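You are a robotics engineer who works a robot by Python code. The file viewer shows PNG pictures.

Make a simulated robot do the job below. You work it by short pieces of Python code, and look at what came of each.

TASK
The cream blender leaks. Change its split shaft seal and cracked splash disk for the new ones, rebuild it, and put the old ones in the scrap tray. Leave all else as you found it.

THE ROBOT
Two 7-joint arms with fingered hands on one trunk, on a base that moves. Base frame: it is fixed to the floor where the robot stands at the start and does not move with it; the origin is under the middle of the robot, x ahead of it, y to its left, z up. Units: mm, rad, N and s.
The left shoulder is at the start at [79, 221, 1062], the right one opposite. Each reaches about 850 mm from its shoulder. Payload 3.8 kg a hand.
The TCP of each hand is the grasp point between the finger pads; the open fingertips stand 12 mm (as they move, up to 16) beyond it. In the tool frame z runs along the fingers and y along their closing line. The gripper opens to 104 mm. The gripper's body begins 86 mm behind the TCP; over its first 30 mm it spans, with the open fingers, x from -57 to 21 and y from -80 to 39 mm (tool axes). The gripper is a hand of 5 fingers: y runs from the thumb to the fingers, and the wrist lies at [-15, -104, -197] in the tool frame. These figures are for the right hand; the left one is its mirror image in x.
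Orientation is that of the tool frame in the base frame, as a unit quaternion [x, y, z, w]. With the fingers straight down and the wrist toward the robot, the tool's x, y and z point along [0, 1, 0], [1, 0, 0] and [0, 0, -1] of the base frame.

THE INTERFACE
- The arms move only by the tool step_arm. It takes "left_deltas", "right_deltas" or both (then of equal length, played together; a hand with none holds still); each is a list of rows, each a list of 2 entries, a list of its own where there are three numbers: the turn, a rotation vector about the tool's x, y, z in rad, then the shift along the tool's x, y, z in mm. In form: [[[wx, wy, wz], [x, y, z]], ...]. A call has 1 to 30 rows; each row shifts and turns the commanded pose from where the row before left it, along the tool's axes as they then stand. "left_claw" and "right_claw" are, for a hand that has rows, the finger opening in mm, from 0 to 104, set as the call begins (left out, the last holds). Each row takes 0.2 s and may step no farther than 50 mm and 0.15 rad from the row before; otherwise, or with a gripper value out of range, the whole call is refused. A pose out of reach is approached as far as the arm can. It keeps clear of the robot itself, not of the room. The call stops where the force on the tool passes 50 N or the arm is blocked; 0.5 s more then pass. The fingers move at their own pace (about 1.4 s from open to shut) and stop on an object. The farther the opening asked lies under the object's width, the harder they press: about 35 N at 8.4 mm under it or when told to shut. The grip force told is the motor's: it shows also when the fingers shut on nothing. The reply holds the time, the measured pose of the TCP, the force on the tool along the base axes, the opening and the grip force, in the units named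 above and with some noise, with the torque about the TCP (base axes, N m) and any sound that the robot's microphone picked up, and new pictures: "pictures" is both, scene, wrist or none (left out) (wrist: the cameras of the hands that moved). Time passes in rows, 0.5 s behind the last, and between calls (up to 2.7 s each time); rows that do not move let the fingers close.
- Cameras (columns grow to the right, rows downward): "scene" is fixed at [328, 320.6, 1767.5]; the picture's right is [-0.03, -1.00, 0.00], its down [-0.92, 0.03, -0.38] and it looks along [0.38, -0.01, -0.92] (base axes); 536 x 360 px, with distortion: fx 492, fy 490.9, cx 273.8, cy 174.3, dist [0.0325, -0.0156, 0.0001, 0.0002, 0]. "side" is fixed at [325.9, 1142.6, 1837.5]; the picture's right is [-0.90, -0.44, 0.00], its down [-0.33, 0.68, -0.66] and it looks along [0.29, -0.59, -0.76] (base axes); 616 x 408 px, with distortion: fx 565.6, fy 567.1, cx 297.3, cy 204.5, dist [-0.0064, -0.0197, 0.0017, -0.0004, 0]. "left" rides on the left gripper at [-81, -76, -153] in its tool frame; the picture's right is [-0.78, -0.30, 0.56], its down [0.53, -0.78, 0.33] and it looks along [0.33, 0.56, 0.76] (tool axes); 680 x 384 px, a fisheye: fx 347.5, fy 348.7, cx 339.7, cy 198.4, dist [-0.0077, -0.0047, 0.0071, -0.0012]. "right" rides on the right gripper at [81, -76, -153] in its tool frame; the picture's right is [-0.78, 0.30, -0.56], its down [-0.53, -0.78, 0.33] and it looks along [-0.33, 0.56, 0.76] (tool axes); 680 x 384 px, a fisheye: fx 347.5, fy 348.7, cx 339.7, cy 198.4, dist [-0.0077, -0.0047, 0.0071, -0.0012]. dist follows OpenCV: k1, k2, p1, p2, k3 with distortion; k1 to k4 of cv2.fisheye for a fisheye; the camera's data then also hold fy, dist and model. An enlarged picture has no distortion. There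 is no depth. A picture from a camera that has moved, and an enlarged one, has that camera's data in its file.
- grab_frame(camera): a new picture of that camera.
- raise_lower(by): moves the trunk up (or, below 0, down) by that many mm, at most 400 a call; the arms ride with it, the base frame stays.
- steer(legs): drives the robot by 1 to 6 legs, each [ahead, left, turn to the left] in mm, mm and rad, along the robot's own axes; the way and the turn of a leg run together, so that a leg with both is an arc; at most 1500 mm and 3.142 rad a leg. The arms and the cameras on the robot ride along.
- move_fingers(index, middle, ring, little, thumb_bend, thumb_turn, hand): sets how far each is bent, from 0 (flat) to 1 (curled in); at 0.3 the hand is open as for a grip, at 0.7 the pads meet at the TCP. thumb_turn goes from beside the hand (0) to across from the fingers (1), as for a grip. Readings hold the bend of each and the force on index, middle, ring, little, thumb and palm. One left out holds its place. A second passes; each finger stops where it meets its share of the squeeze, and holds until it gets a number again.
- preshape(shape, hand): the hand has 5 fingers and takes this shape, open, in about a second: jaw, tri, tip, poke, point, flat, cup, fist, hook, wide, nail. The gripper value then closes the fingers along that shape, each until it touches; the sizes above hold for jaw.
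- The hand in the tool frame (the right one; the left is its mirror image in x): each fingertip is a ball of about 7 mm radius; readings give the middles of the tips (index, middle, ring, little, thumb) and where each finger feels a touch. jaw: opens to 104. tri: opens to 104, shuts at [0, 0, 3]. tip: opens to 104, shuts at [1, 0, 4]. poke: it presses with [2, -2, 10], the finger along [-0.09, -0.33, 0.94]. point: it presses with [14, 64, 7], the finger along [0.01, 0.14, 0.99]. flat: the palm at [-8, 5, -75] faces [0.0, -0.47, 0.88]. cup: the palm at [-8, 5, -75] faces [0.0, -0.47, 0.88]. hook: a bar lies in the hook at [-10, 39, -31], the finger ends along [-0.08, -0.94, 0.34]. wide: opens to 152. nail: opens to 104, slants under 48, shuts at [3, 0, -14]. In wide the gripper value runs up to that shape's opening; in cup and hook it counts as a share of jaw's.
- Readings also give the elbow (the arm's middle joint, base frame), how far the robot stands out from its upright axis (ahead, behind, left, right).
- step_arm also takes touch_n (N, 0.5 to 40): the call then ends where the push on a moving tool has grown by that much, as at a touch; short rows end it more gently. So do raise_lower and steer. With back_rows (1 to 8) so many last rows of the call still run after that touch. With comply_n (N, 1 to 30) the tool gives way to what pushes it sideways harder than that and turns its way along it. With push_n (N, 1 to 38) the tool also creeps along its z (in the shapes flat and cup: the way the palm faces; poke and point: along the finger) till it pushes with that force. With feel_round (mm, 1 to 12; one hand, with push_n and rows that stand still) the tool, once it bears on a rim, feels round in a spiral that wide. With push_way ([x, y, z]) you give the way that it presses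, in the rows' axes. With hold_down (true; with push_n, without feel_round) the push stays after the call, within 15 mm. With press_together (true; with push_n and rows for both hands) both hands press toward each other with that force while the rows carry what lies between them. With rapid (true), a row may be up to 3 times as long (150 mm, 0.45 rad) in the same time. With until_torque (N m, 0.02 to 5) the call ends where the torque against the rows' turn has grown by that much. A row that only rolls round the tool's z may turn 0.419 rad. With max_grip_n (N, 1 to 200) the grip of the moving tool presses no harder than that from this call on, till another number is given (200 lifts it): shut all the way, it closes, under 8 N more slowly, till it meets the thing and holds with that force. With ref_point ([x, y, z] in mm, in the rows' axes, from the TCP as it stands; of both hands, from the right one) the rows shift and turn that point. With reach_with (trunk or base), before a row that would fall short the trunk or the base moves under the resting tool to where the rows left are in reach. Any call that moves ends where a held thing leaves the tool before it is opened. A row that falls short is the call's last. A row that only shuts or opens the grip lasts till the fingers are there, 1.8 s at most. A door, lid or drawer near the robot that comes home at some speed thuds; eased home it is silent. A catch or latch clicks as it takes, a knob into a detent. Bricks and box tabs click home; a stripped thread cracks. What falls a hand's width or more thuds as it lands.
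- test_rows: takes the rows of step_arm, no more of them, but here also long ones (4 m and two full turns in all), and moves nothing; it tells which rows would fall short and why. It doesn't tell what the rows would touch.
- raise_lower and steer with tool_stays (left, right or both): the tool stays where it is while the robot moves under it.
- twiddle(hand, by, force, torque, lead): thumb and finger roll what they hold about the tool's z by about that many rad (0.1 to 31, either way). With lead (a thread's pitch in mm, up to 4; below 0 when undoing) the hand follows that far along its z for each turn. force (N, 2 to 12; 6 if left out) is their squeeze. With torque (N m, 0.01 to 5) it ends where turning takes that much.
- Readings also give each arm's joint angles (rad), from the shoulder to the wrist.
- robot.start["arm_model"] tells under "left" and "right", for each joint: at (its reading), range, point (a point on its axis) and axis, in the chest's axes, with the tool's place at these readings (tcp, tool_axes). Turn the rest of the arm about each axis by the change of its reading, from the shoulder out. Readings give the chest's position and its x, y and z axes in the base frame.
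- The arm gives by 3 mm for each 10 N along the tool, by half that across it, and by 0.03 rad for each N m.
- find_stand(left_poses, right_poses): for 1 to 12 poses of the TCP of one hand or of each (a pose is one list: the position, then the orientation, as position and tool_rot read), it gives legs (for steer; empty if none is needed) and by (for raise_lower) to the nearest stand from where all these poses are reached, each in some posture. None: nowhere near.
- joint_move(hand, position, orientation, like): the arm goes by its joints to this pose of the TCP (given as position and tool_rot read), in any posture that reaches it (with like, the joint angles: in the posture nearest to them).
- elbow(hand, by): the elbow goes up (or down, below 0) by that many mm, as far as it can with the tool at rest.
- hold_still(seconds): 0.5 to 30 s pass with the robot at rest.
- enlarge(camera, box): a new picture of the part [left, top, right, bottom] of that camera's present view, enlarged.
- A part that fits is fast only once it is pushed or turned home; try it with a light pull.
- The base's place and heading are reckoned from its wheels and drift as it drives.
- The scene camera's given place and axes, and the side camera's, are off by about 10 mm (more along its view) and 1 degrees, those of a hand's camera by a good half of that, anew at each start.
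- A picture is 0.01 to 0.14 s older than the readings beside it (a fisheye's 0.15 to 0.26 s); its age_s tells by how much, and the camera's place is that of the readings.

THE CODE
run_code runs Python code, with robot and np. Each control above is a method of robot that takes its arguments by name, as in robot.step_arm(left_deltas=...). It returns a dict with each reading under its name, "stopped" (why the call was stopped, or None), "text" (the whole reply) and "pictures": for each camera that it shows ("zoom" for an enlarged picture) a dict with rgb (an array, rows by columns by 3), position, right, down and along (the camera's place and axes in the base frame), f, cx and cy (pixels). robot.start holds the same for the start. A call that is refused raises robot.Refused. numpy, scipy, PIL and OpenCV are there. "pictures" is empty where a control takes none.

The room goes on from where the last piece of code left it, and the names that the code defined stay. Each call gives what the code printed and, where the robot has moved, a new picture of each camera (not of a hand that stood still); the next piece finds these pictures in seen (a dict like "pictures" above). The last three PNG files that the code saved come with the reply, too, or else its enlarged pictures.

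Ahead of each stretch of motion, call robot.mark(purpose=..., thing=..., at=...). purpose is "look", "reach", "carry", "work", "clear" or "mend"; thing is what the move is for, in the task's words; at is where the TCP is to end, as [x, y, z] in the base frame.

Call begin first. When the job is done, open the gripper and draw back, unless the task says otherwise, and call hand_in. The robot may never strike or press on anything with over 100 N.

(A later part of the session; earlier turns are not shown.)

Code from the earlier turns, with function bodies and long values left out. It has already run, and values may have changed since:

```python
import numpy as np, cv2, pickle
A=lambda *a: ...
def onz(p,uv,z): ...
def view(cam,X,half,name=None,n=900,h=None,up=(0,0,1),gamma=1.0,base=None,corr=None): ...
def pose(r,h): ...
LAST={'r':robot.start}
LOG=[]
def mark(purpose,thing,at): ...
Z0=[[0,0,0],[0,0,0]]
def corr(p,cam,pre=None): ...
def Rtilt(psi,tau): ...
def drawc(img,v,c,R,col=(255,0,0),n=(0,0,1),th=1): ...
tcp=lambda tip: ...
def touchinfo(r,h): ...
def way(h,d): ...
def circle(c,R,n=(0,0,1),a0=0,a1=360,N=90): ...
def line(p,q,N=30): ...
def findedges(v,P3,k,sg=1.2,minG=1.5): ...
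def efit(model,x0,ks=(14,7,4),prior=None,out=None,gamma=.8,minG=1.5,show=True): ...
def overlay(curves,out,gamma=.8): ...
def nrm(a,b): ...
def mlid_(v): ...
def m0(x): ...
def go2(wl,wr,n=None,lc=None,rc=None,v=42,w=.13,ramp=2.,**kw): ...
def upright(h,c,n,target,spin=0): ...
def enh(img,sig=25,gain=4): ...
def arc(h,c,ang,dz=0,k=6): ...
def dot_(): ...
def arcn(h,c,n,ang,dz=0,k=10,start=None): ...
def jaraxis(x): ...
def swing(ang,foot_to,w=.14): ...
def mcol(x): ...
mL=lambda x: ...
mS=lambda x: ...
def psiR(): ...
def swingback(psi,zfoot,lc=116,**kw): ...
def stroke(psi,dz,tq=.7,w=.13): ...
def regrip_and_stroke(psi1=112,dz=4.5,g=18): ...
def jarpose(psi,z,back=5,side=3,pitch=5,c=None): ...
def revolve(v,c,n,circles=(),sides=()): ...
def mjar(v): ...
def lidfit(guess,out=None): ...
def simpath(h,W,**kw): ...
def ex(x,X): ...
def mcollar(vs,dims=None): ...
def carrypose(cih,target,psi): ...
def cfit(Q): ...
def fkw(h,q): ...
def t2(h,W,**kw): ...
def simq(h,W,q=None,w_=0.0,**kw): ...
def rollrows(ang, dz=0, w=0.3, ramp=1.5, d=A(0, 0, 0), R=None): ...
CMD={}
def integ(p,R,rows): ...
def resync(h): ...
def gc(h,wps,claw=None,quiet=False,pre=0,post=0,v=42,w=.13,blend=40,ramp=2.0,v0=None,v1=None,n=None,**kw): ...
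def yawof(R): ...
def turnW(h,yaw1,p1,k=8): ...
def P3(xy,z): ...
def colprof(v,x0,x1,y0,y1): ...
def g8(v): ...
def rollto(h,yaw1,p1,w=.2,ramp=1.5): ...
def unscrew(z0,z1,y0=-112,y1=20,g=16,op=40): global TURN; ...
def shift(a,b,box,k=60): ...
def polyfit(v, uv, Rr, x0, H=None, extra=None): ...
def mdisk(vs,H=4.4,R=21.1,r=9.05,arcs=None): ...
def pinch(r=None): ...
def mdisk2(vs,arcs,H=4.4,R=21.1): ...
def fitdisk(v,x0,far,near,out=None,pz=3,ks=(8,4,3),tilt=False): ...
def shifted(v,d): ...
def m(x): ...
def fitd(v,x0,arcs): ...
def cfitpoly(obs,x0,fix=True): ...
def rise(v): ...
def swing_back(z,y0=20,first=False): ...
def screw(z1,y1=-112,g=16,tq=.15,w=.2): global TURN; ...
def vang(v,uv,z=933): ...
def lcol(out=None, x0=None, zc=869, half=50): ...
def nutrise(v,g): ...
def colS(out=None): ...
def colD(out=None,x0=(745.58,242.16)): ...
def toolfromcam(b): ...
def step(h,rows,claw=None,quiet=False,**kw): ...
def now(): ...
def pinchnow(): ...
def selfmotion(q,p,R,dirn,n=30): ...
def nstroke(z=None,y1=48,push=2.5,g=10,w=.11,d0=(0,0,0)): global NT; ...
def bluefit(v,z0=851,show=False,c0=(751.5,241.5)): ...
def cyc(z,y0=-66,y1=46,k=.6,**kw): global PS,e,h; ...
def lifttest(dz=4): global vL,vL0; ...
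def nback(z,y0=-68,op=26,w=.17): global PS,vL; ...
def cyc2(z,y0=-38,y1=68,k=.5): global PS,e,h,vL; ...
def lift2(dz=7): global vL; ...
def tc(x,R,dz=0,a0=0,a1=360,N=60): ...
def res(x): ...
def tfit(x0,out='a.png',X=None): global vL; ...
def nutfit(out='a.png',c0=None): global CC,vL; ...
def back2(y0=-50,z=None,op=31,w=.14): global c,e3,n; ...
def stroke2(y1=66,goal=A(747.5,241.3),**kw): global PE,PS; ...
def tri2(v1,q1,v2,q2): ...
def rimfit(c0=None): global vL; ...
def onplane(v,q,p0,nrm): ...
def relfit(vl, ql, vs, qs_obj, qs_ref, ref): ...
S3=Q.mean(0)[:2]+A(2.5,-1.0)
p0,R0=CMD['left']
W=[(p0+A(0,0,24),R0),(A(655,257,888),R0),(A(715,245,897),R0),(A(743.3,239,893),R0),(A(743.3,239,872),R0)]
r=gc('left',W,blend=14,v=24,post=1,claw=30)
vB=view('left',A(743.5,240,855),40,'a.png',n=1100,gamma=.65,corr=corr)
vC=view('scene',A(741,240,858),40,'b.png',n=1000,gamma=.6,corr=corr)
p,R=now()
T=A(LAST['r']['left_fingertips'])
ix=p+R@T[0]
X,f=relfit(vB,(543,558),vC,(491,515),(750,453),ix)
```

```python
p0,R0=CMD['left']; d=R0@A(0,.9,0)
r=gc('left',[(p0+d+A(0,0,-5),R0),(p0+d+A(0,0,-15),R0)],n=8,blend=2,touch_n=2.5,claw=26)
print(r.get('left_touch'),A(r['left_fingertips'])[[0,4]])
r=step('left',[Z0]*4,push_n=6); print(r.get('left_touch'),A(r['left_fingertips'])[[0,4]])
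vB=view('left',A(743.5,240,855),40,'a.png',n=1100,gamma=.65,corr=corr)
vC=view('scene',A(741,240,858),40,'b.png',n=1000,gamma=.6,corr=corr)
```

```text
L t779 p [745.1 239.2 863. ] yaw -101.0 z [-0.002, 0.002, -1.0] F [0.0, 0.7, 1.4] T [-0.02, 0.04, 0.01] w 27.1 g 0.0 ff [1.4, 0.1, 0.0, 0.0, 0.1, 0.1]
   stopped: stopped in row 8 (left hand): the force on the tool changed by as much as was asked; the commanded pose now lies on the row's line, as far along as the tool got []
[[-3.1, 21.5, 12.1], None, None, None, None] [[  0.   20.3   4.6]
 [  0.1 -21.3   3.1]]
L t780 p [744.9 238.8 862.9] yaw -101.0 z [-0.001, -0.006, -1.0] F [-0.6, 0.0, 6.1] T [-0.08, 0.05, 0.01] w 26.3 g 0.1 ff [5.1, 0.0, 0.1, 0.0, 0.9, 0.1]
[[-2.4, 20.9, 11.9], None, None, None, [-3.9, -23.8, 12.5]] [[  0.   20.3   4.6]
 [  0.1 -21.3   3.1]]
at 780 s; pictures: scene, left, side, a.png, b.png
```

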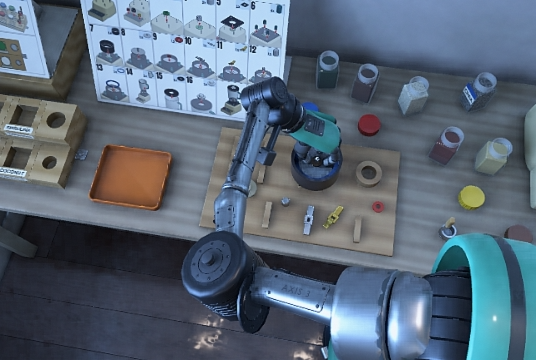

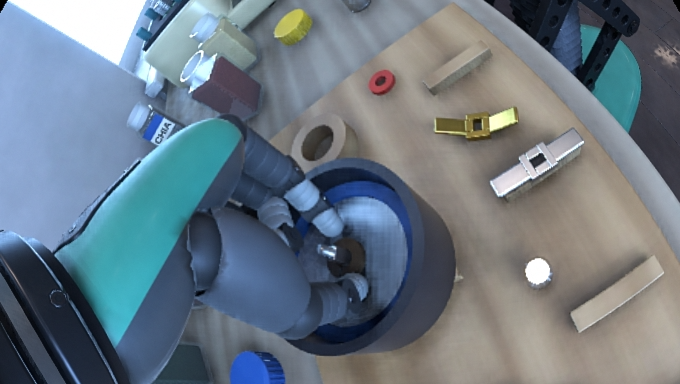

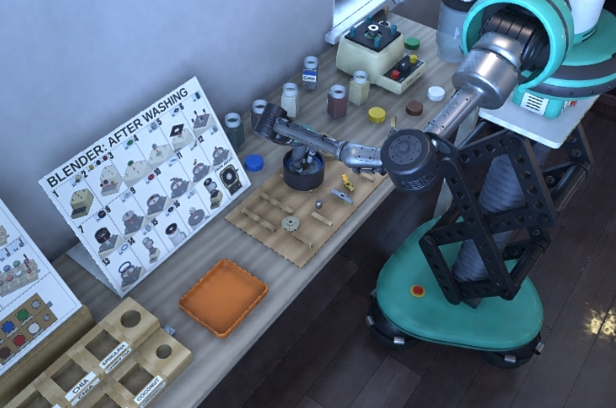

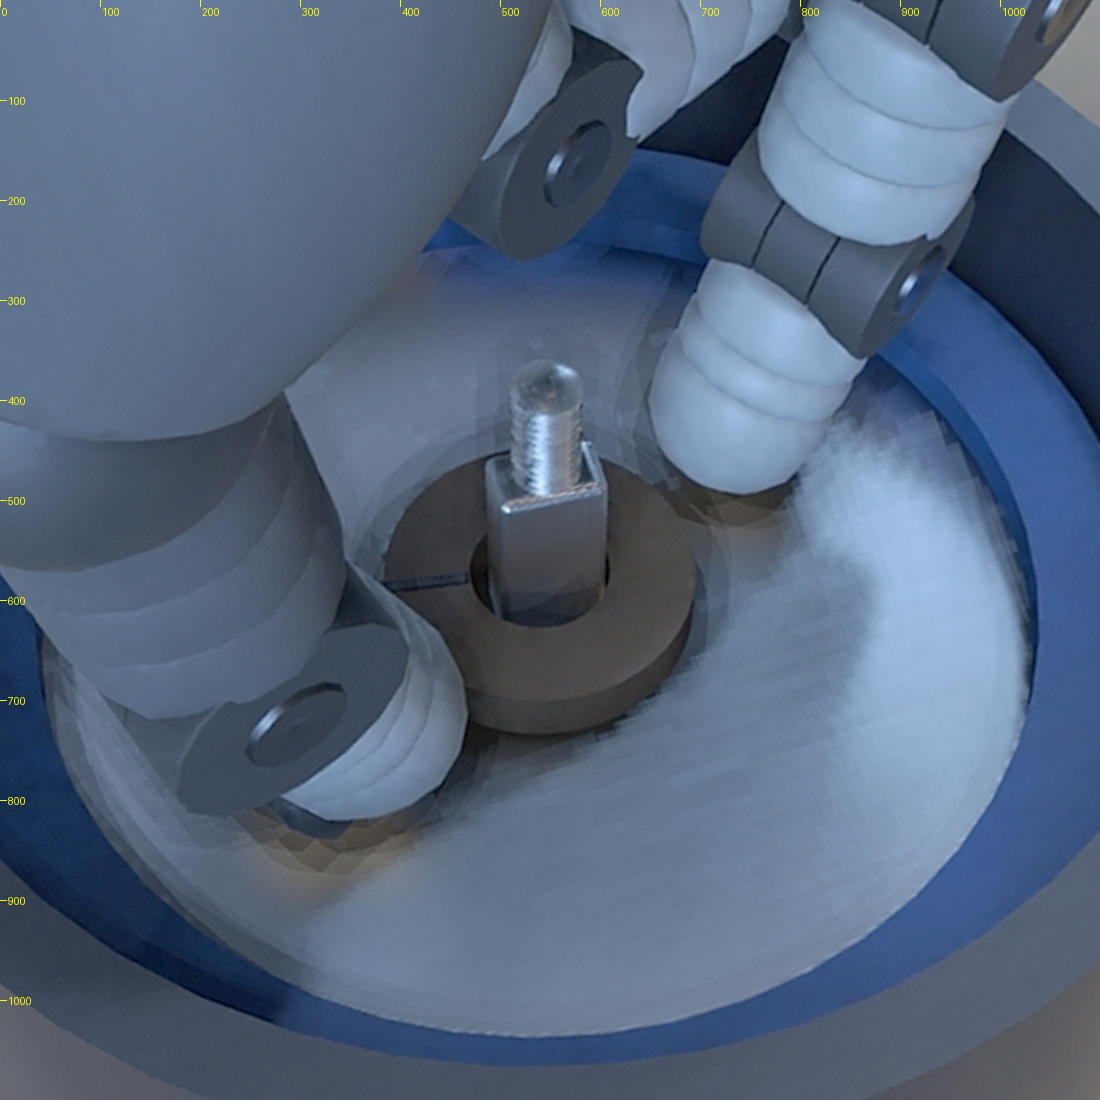

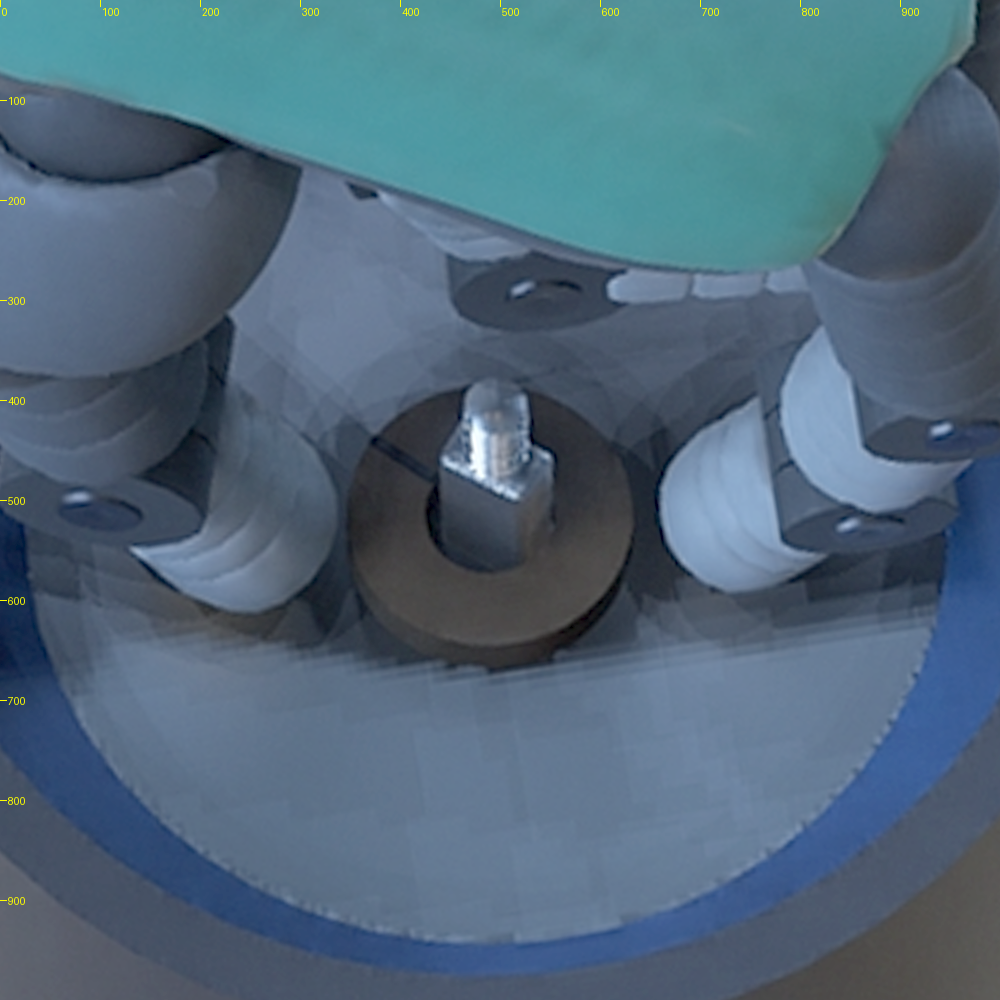

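```python
r=step('left',[[[0,0,0],[1.5,-.3,-1.0]]])
r=step('left',[Z0]*4,claw=0,max_grip_n=3,push_n=3); print(r.get('left_touch'),A(r['left_fingertips'])[[0,4]])
vB=view('left',A(743.5,240,855),40,'a.png',n=1100,gamma=.65,corr=corr)
vC=view('scene',A(741,240,858),40,'b.png',n=1000,gamma=.6,corr=corr)
```

```text
L t781 p [743.6 238.4 862.3] yaw -101.1 z [-0.002, -0.002, -1.0] F [-0.4, 0.0, 3.2] T [-0.09, 0.01, -0.01] w 26.5 g 0.1 ff [2.7, 0.0, 0.0, 0.0, 0.0, 0.1]
L t782 p [743.3 238.1 861.8] yaw -101.3 z [0.0, 0.004, -1.0] F [-0.1, 0.4, 3.1] T [0.03, -0.01, 0.0] w 13.0 g 3.5 ff [3.3, 0.1, 0.0, 0.1, 3.5, 0.0]
[[-0.6, 9.7, 8.7], None, None, None, [-1.1, -12.2, 8.3]] [[ -0.9  12.7   4.4]
 [ -0.5 -15.3   2. ]]
at 782 s; pictures: scene, left, side, a.png, b.png
```

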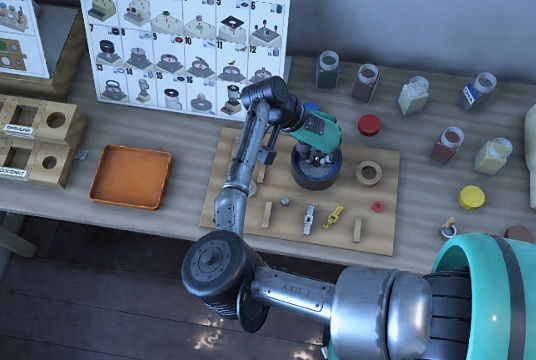

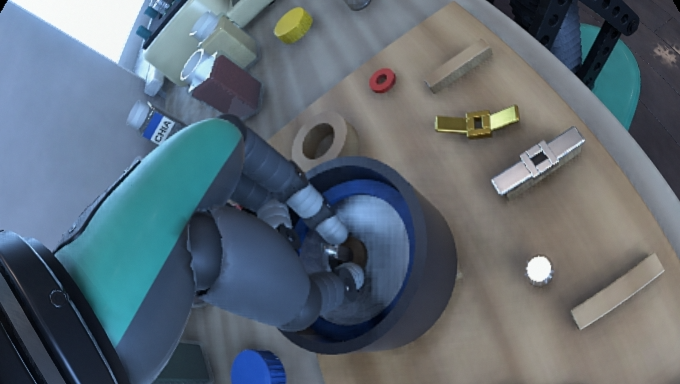

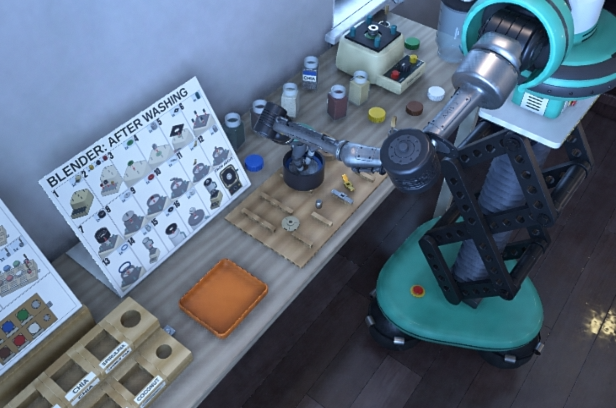

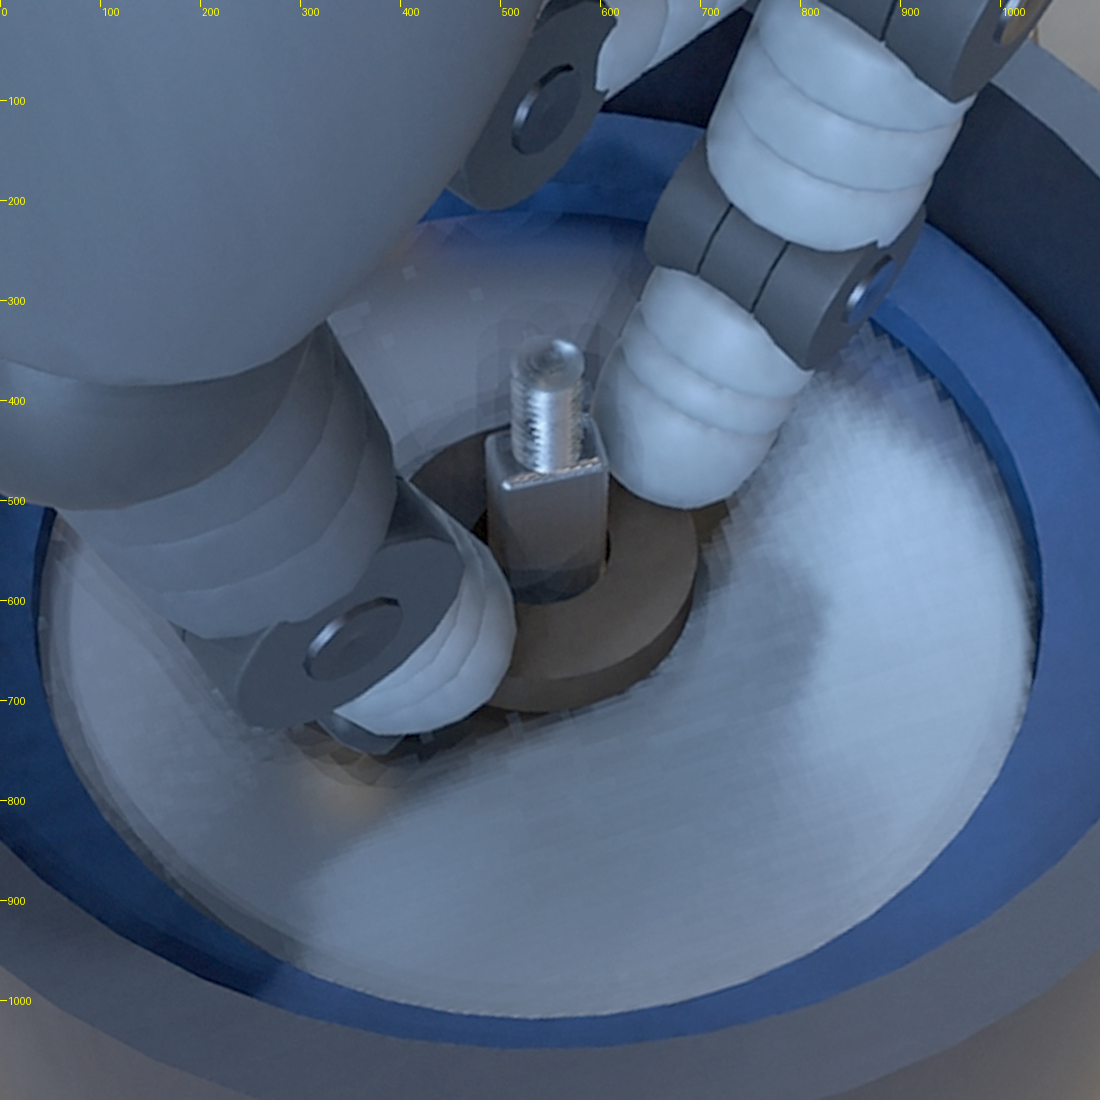

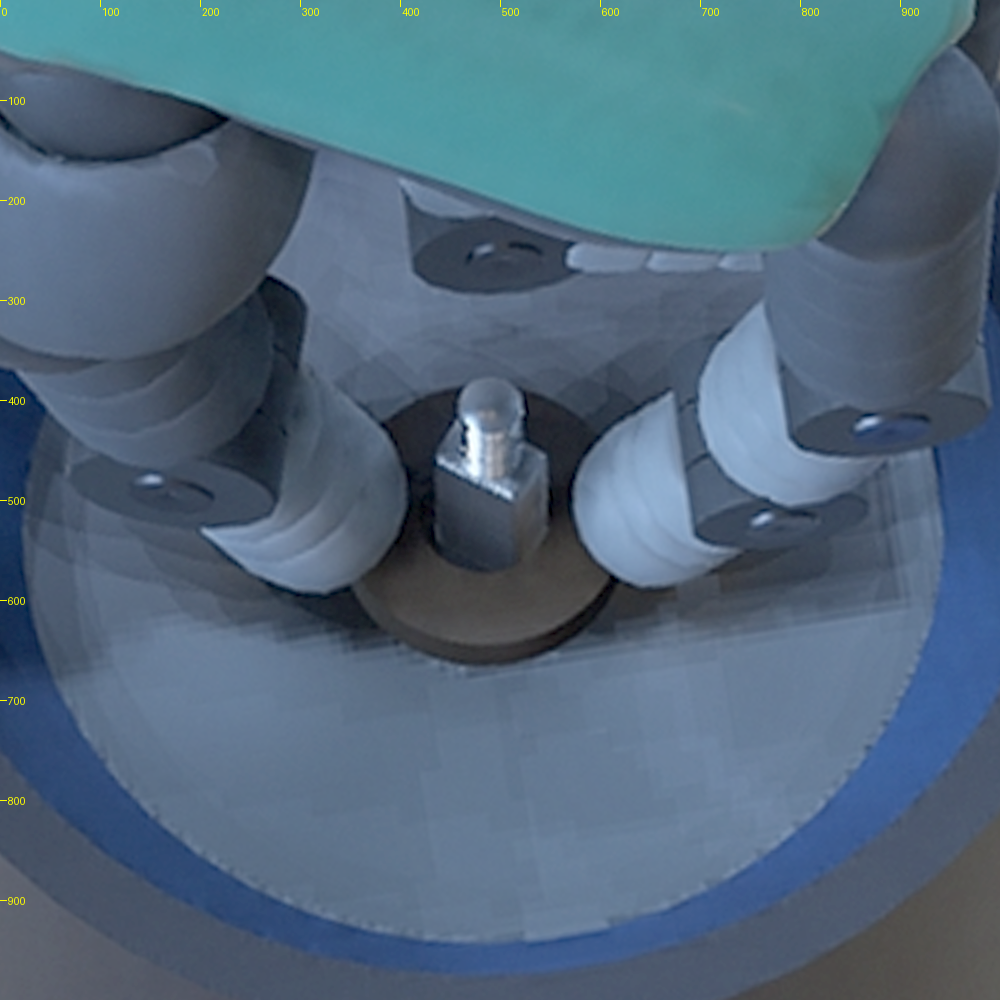

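```python
for l in LOG:
    if l.get('left_shape')=='nail' and l['time_s'] in (324.3,326.7,338.9,354.2,358.6,373.4): print(l['time_s'],l['left_gripper_width'],l['left_fingertips'],l['left_bend'],l.get('left_touch'))
print(LAST['r']['left_fingertips'],LAST['r']['left_bend'])
vS=view('side',A(745,235,885),85,'a.png',n=1100,gamma=.65,corr=corr)
vC=view('scene',A(700,135,820),80,'b.png',n=1000,gamma=.7,corr=corr)
vB=view('left',A(700,135,820),80,'c.png',n=1000,gamma=.7,corr=corr)
```

```text
324.3 26.1 [[-1.8, 19.7, -13.6], [9.3, -4.5, -46.6], [25.1, -6.7, -54.9], [36.8, -9.2, -62.2], [-1.5, -21.4, -15.4]] [0.71, 0.93, 0.95, 0.96, 0.5, 1.0] [[-2.5, 25.5, -8.8], None, None, None, [-1.6, -26.5, -8.7]]
326.7 13.8 [[-3.2, 13.0, -13.7], [9.1, -2.8, -57.5], [25.0, -5.3, -64.0], [36.4, -6.0, -70.1], [-3.5, -14.3, -15.2]] [0.74, 1.0, 1.0, 1.0, 0.5, 1.0] [[-1.0, 9.0, -8.6], None, None, None, [-0.8, -8.6, -7.7]]
338.9 25.3 [[-2.3, 20.3, -14.2], [8.5, -3.7, -47.3], [25.0, -8.4, -56.3], [36.7, -8.0, -62.2], [-2.5, -20.5, -14.8]] [0.71, 0.93, 0.95, 0.96, 0.5, 1.0] None
354.2 48.4 [[-0.9, 31.3, -14.7], [9.4, -3.6, -47.1], [24.5, -6.8, -55.2], [36.3, -8.6, -62.0], [0.3, -30.8, -14.0]] [0.6, 0.93, 0.95, 0.96, 0.39, 1.0] None
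358.6 34.3 [[-1.7, 24.0, -14.2], [8.9, -4.3, -49.5], [25.1, -6.8, -58.6], [35.4, -7.4, -63.7], [-1.9, -25.4, -15.4]] [0.69, 0.95, 0.97, 0.98, 0.47, 1.0] [[-1.1, 18.9, -8.8], None, None, None, [-1.8, -19.9, -10.7]]
373.4 42.0 [[-0.8, 26.4, -15.4], [8.6, -4.0, -48.6], [24.7, -8.1, -56.3], [37.1, -8.3, -61.8], [-1.9, -28.8, -15.6]] [0.64, 0.93, 0.96, 0.96, 0.42, 1.0] None
[[-0.9, 12.7, 4.4], [9.3, -3.8, -52.6], [25.9, -5.1, -59.8], [36.2, -6.7, -65.6], [-0.5, -15.3, 2.0]] [0.64, 0.96, 0.98, 0.99, 0.65, 1.0]
at 782 s; pictures: a.png, b.png, c.png
```

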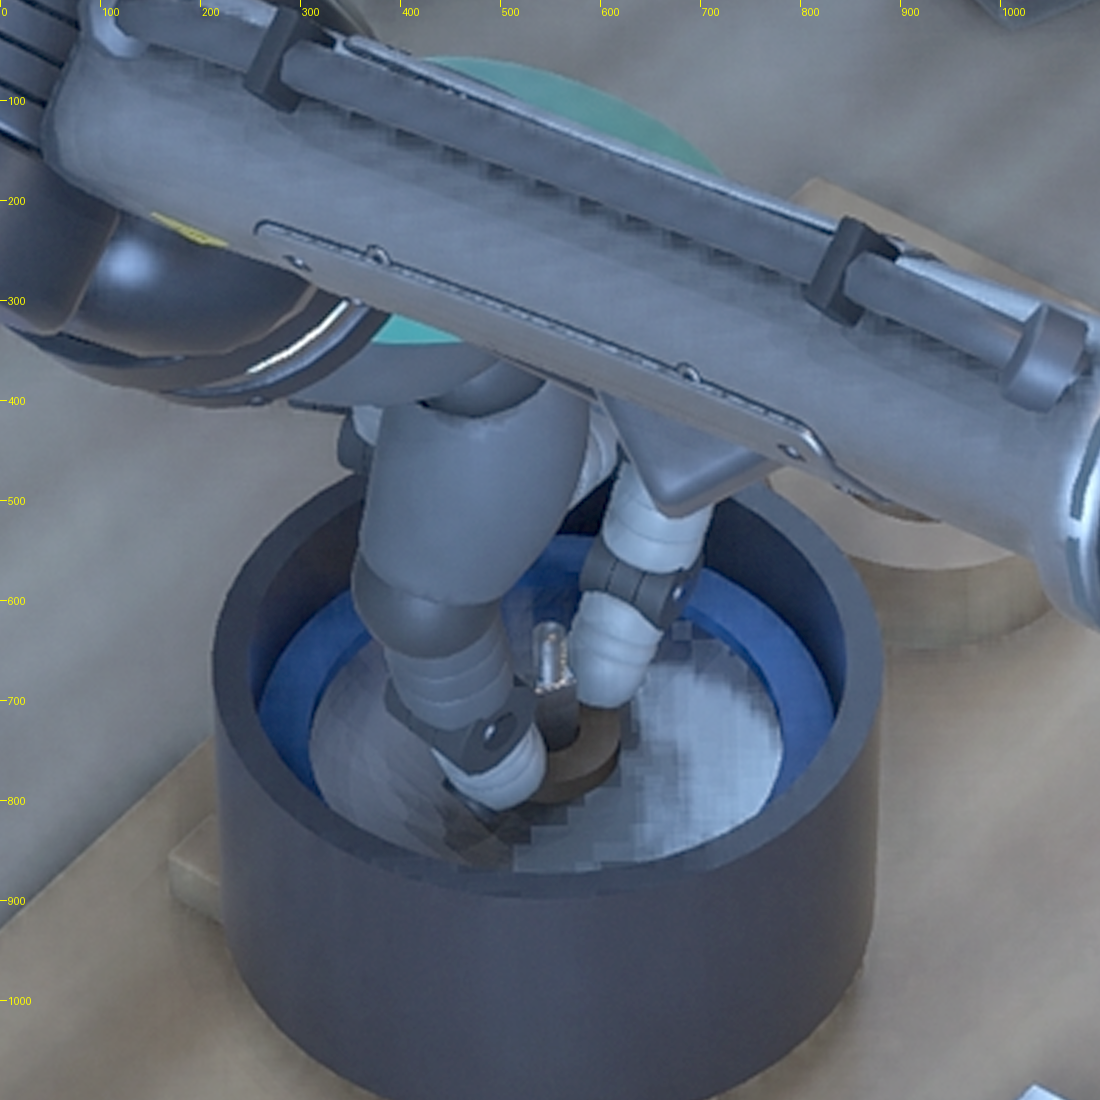

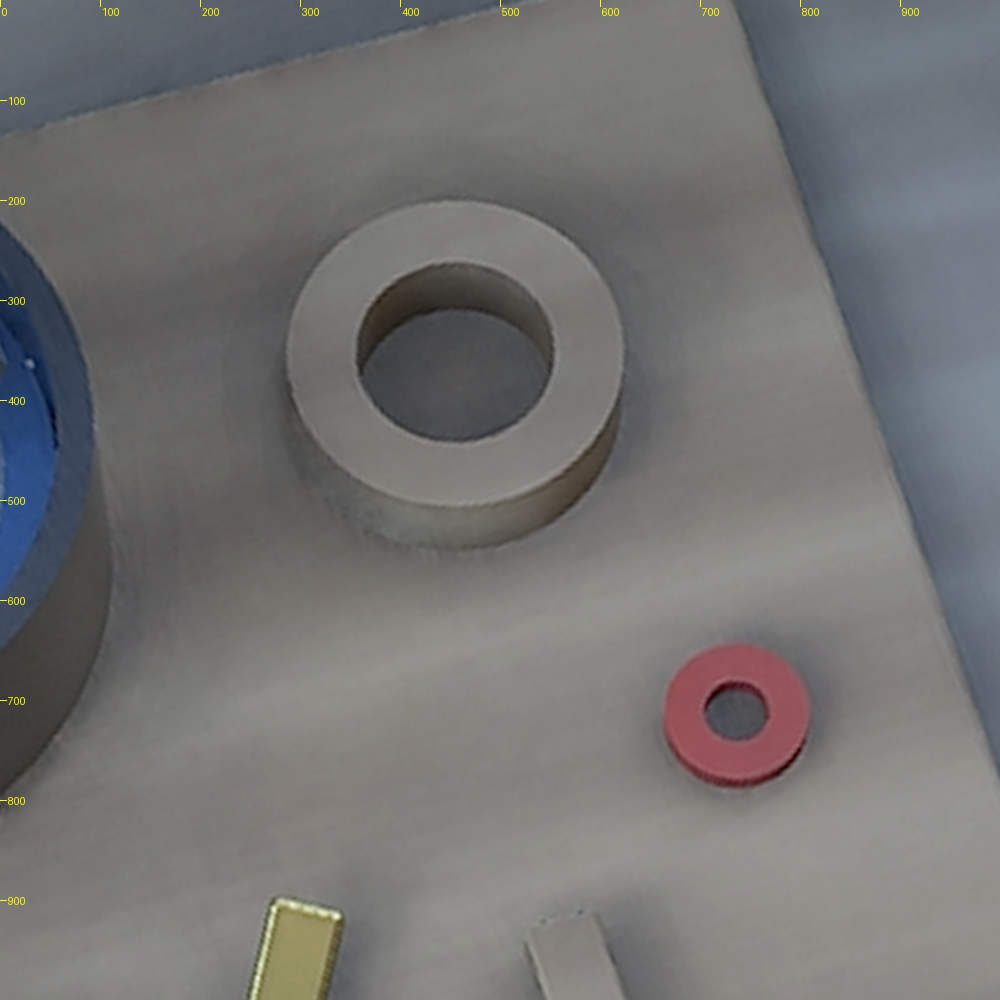

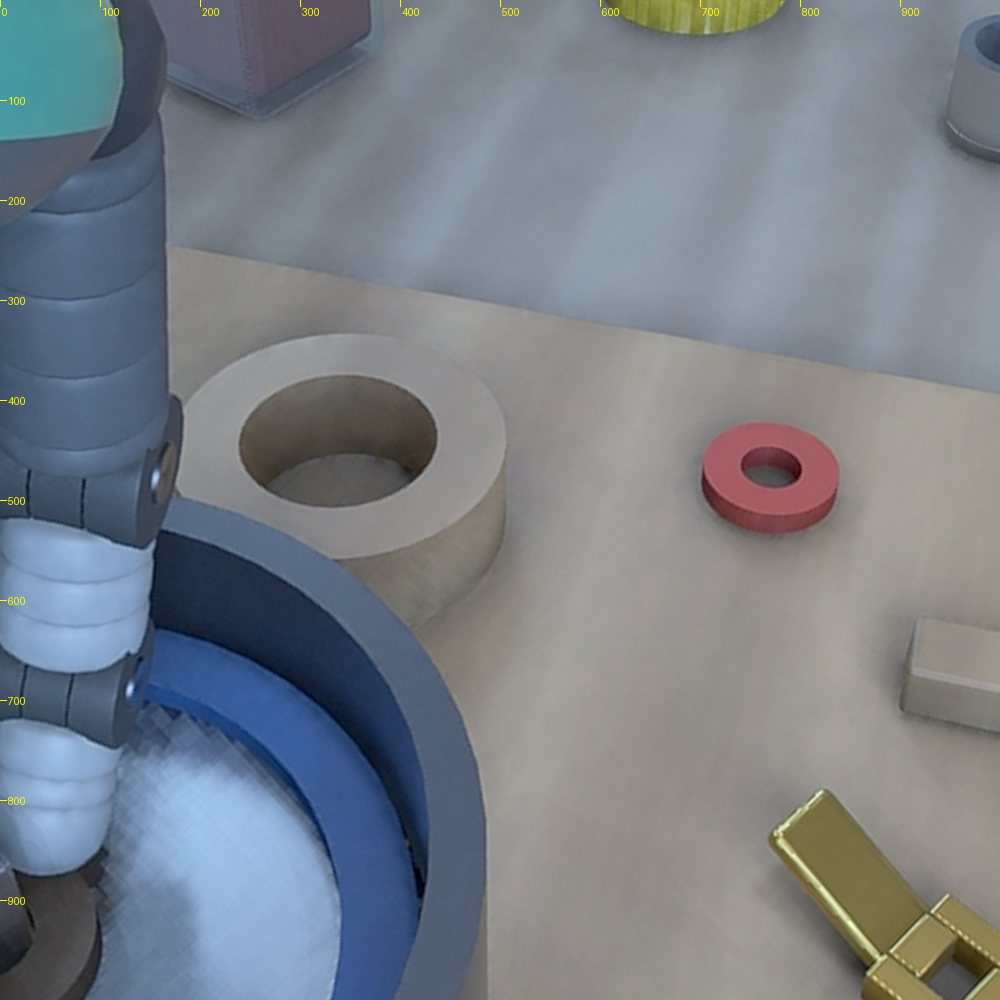

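```python
ringC=onz(vC,np.array([(456,352)],float),825.)[0]; print('ring (scene)',ringC,'Ro',np.linalg.norm(np.diff(onz(vC,np.array([(287,352),(625,352)],float),825.),axis=0))/2)
X,e_=tri2(vB,(338,441),vC,(456,352)); print('ring tri',X,e_)
for z in (824,826): 
    Q=onz(vB,np.array([(239,441),(438,437)],float),z); print(z,Q.mean(0),np.linalg.norm(Q[0]-Q[1])/2)
for z in (811,813):
    Q=onz(vB,np.array([(703,470),(839,470)],float),z); print('seal',z,Q.mean(0),np.linalg.norm(Q[0]-Q[1])/2)
print('seal scene',onz(vC,np.array([(737,712)],float),811.5))
vB=view('left',A(743.5,240,855),40,n=1100,gamma=.65,corr=corr)
vC=view('scene',A(741,240,858),40,n=1000,gamma=.6,corr=corr)
p,R=now(); T=A(LAST['r']['left_fingertips']); ix=p+R@T[0]
for nm,ql,qs in (('middle DIP',(546,110),(505,255)),('index DIP',(868,288),(781,522)),('thumb IP',(352,640),(172,490))):
    X,f=relfit(vB,ql,vC,qs,(652,505),ix); print(nm,R.T@(X-p),f)
```

```text
ring (scene) [724.25 130.3  825.  ] Ro 27.166968585426464
ring tri [725.4  130.05 825.37] 2.4605418492929827
824 [726.92 127.29 824.  ] 16.15171108963329
826 [726.45 129.47 826.  ] 15.977351768721007
seal 811 [655.26 114.56 811.  ] 11.605075385729053
seal 813 [655.54 116.73 813.  ] 11.488011596352539
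seal scene [[653.13 116.74 811.5 ]]
middle DIP [  1.     1.24 -35.11] [ 4.78 15.96]
index DIP [ -9.45  22.49 -10.  ] [0.17 2.73]
thumb IP [ -9.06 -25.31 -16.67] [0.73 4.98]
at 782 s; pictures: 1387_zoom.png, 1389_zoom.png
```

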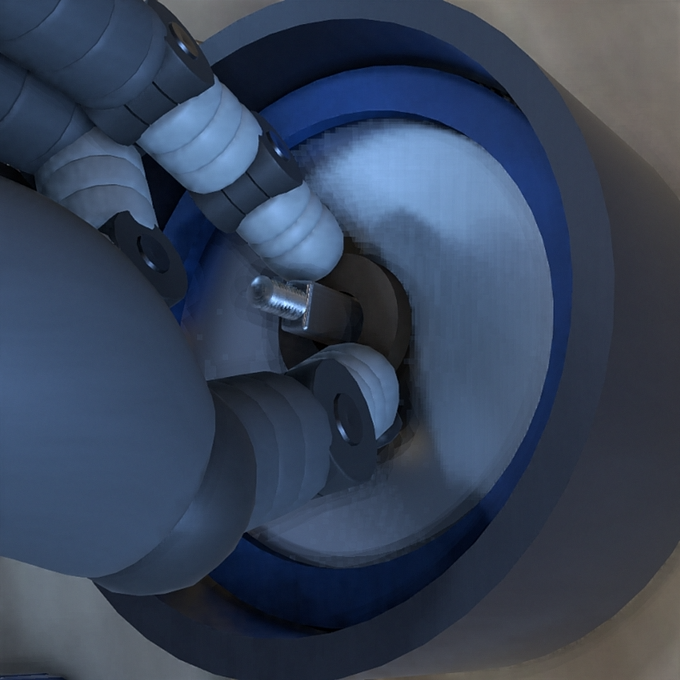

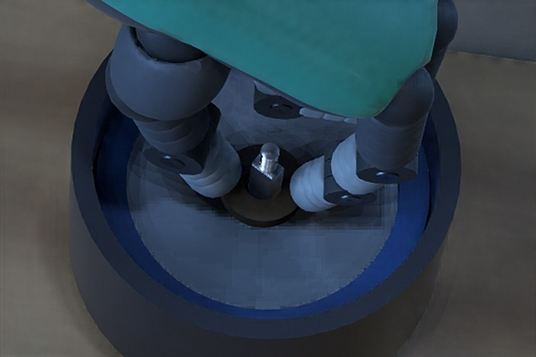

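```python
mark('reach','blade plate, by its shaft',[743.5,238.6,867])
resync('left'); p0,R0=CMD['left']; print(p0)
r=step('left',[[[0,0,0],[0,0,-3.5]],[[0,0,0],[0,0,-4.]]]+rollto('left',-44,A(743.4,238.6,p0[2]),w=.13)+[Z0],claw=19)
vB=view('left',A(743.5,240,858),34,'a.png',n=1100,gamma=.65,corr=corr)
vS=view('side',A(742,240,860),34,'b.png',n=900,gamma=.65,corr=corr)
print(A(r['left_fingertips'])[[0,4]],CMD['left'][0])
```

```text
[743.3 238.1 860.7]
L t785 p [743.5 238.5 866.9] yaw -43.8 z [-0.001, -0.003, -1.0] F [1.1, 0.3, 0.0] T [0.0, 0.0, 0.04] w 19.0 g 0.1 ff [0.0, 0.0, 0.1, 0.0, 0.0, 0.0]
[[  0.4  17.6   4.3]
 [ -0.7 -16.3   2.8]] [743.4  238.57 868.2 ]
at 785 s; pictures: scene, left, side, a.png, b.png
```

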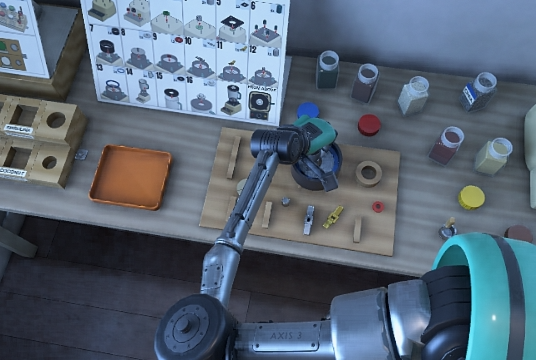

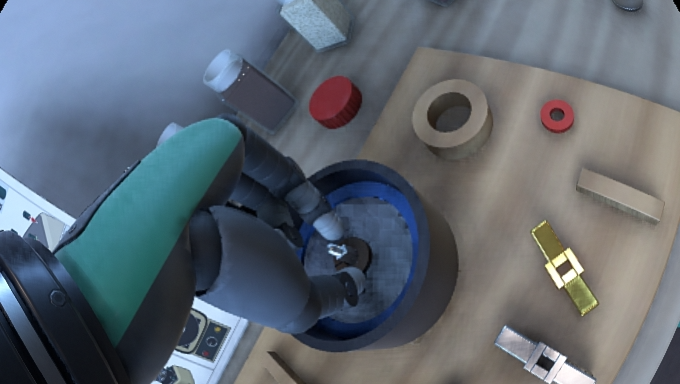

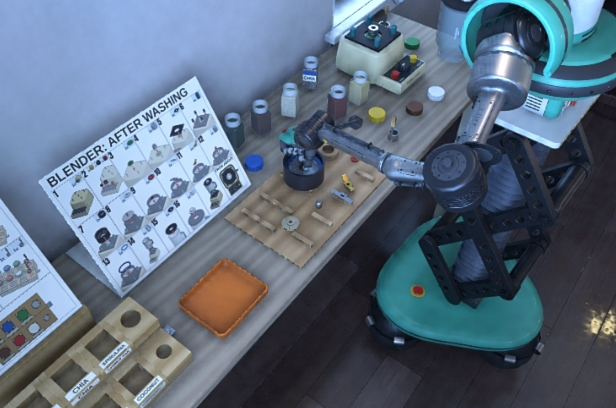

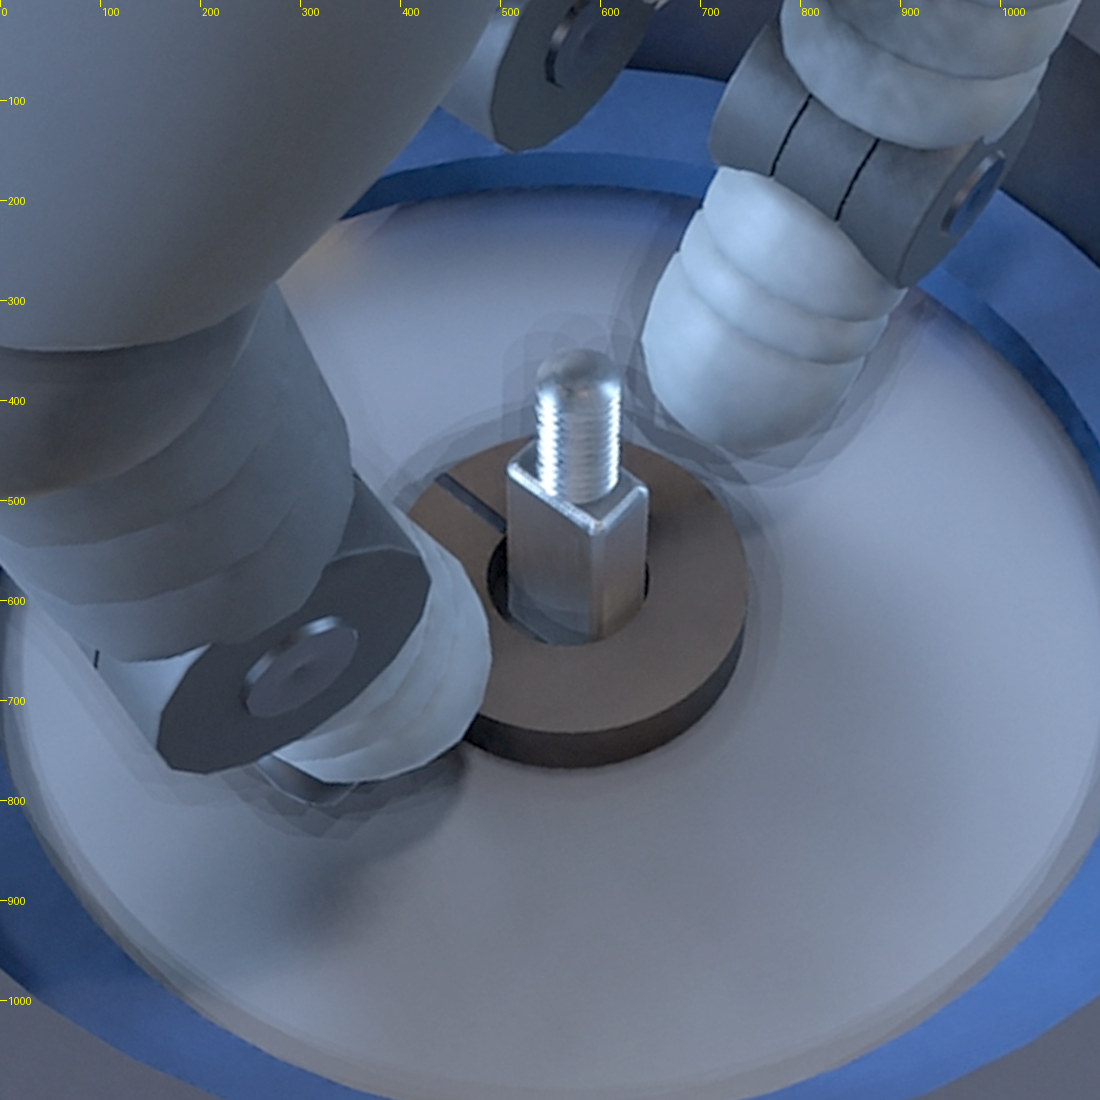

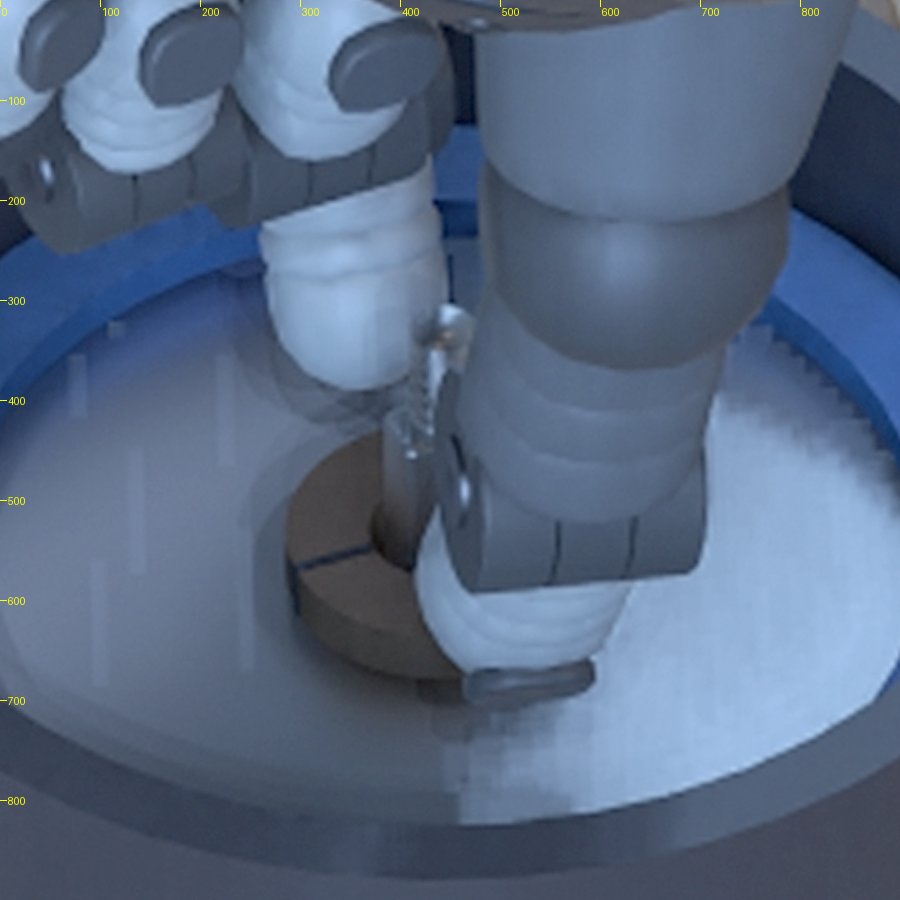

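```python
p,R=now(); T=A(LAST['r']['left_fingertips']); ix=p+R@T[0]
X,f=relfit(vB,(578,385),vS,(446,335),(357,298),ix); e_=R.T@(X-pinchnow()); print('dome',X,f,e_)
for z in (862,863.5,865):
    Q=onz(vB,np.array([(578,481)],float),z)[0]; print(z,R.T@(Q-pinchnow()))
```

```text
dome [744.66 238.38 873.08] [-0.53 -0.76] [-0.33  0.48 -9.98]
862 [0.46 1.38 1.11]
863.5 [-0.3   0.59 -0.39]
865 [-1.07 -0.19 -1.9 ]
at 785 s; pictures: none, as the robot has not moved
```

```python
r=step('left',[[[0,0,0],[-.2,.3,.6]],Z0,Z0,Z0],claw=0,max_grip_n=12,push_n=2); print(r.get('left_touch'),A(r['left_fingertips'])[[0,4]])
PP=(CMD['left'][0].copy(),now(),pose(r,'left')[0])
mark('carry','blade plate',[731,131,848])
p0,R0=CMD['left']
r=gc('left',[(p0+A(0,0,10),R0)],n=5,post=2); print(r.get('left_touch'),A(r['left_fingertips'])[[0,4]],r.get('left_mean force'))
vB=view('left',A(743.5,240,862),56,'a.png',n=1100,gamma=.65,corr=corr)
vS=view('side',A(742,240,862),56,'b.png',n=900,gamma=.65,corr=corr)
```

```text
L t788 p [744.5 239.3 866.3] yaw -43.9 z [0.0, 0.0, -1.0] F [0.8, 0.3, 3.5] T [-0.02, -0.02, 0.0] w 1.2 g 11.9 ff [11.9, 0.1, 0.1, 0.0, 12.3, 0.0]
[[-1.7, 2.2, 4.3], None, None, None, [0.0, -1.9, 3.1]] [[-0.7  6.   3.7]
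 [ 0.2 -7.7  3.4]]
L t789 p [743.8 238.4 876.2] yaw -43.9 z [0.0, 0.0, -1.0] F [1.2, -0.5, -1.4] T [0.0, -0.05, 0.01] w 0.9 g 12.3 ff [11.4, 0.0, 0.0, 0.0, 11.4, 0.0]
[[-1.3, 1.9, 4.4], None, None, None, [-0.7, -2.3, 3.0]] [[-1.1  6.1  4.1]
 [ 0.2 -7.7  3.4]] [0.2, -0.18, -1.2]
at 789 s; pictures: scene, left, side, a.png, b.png
```

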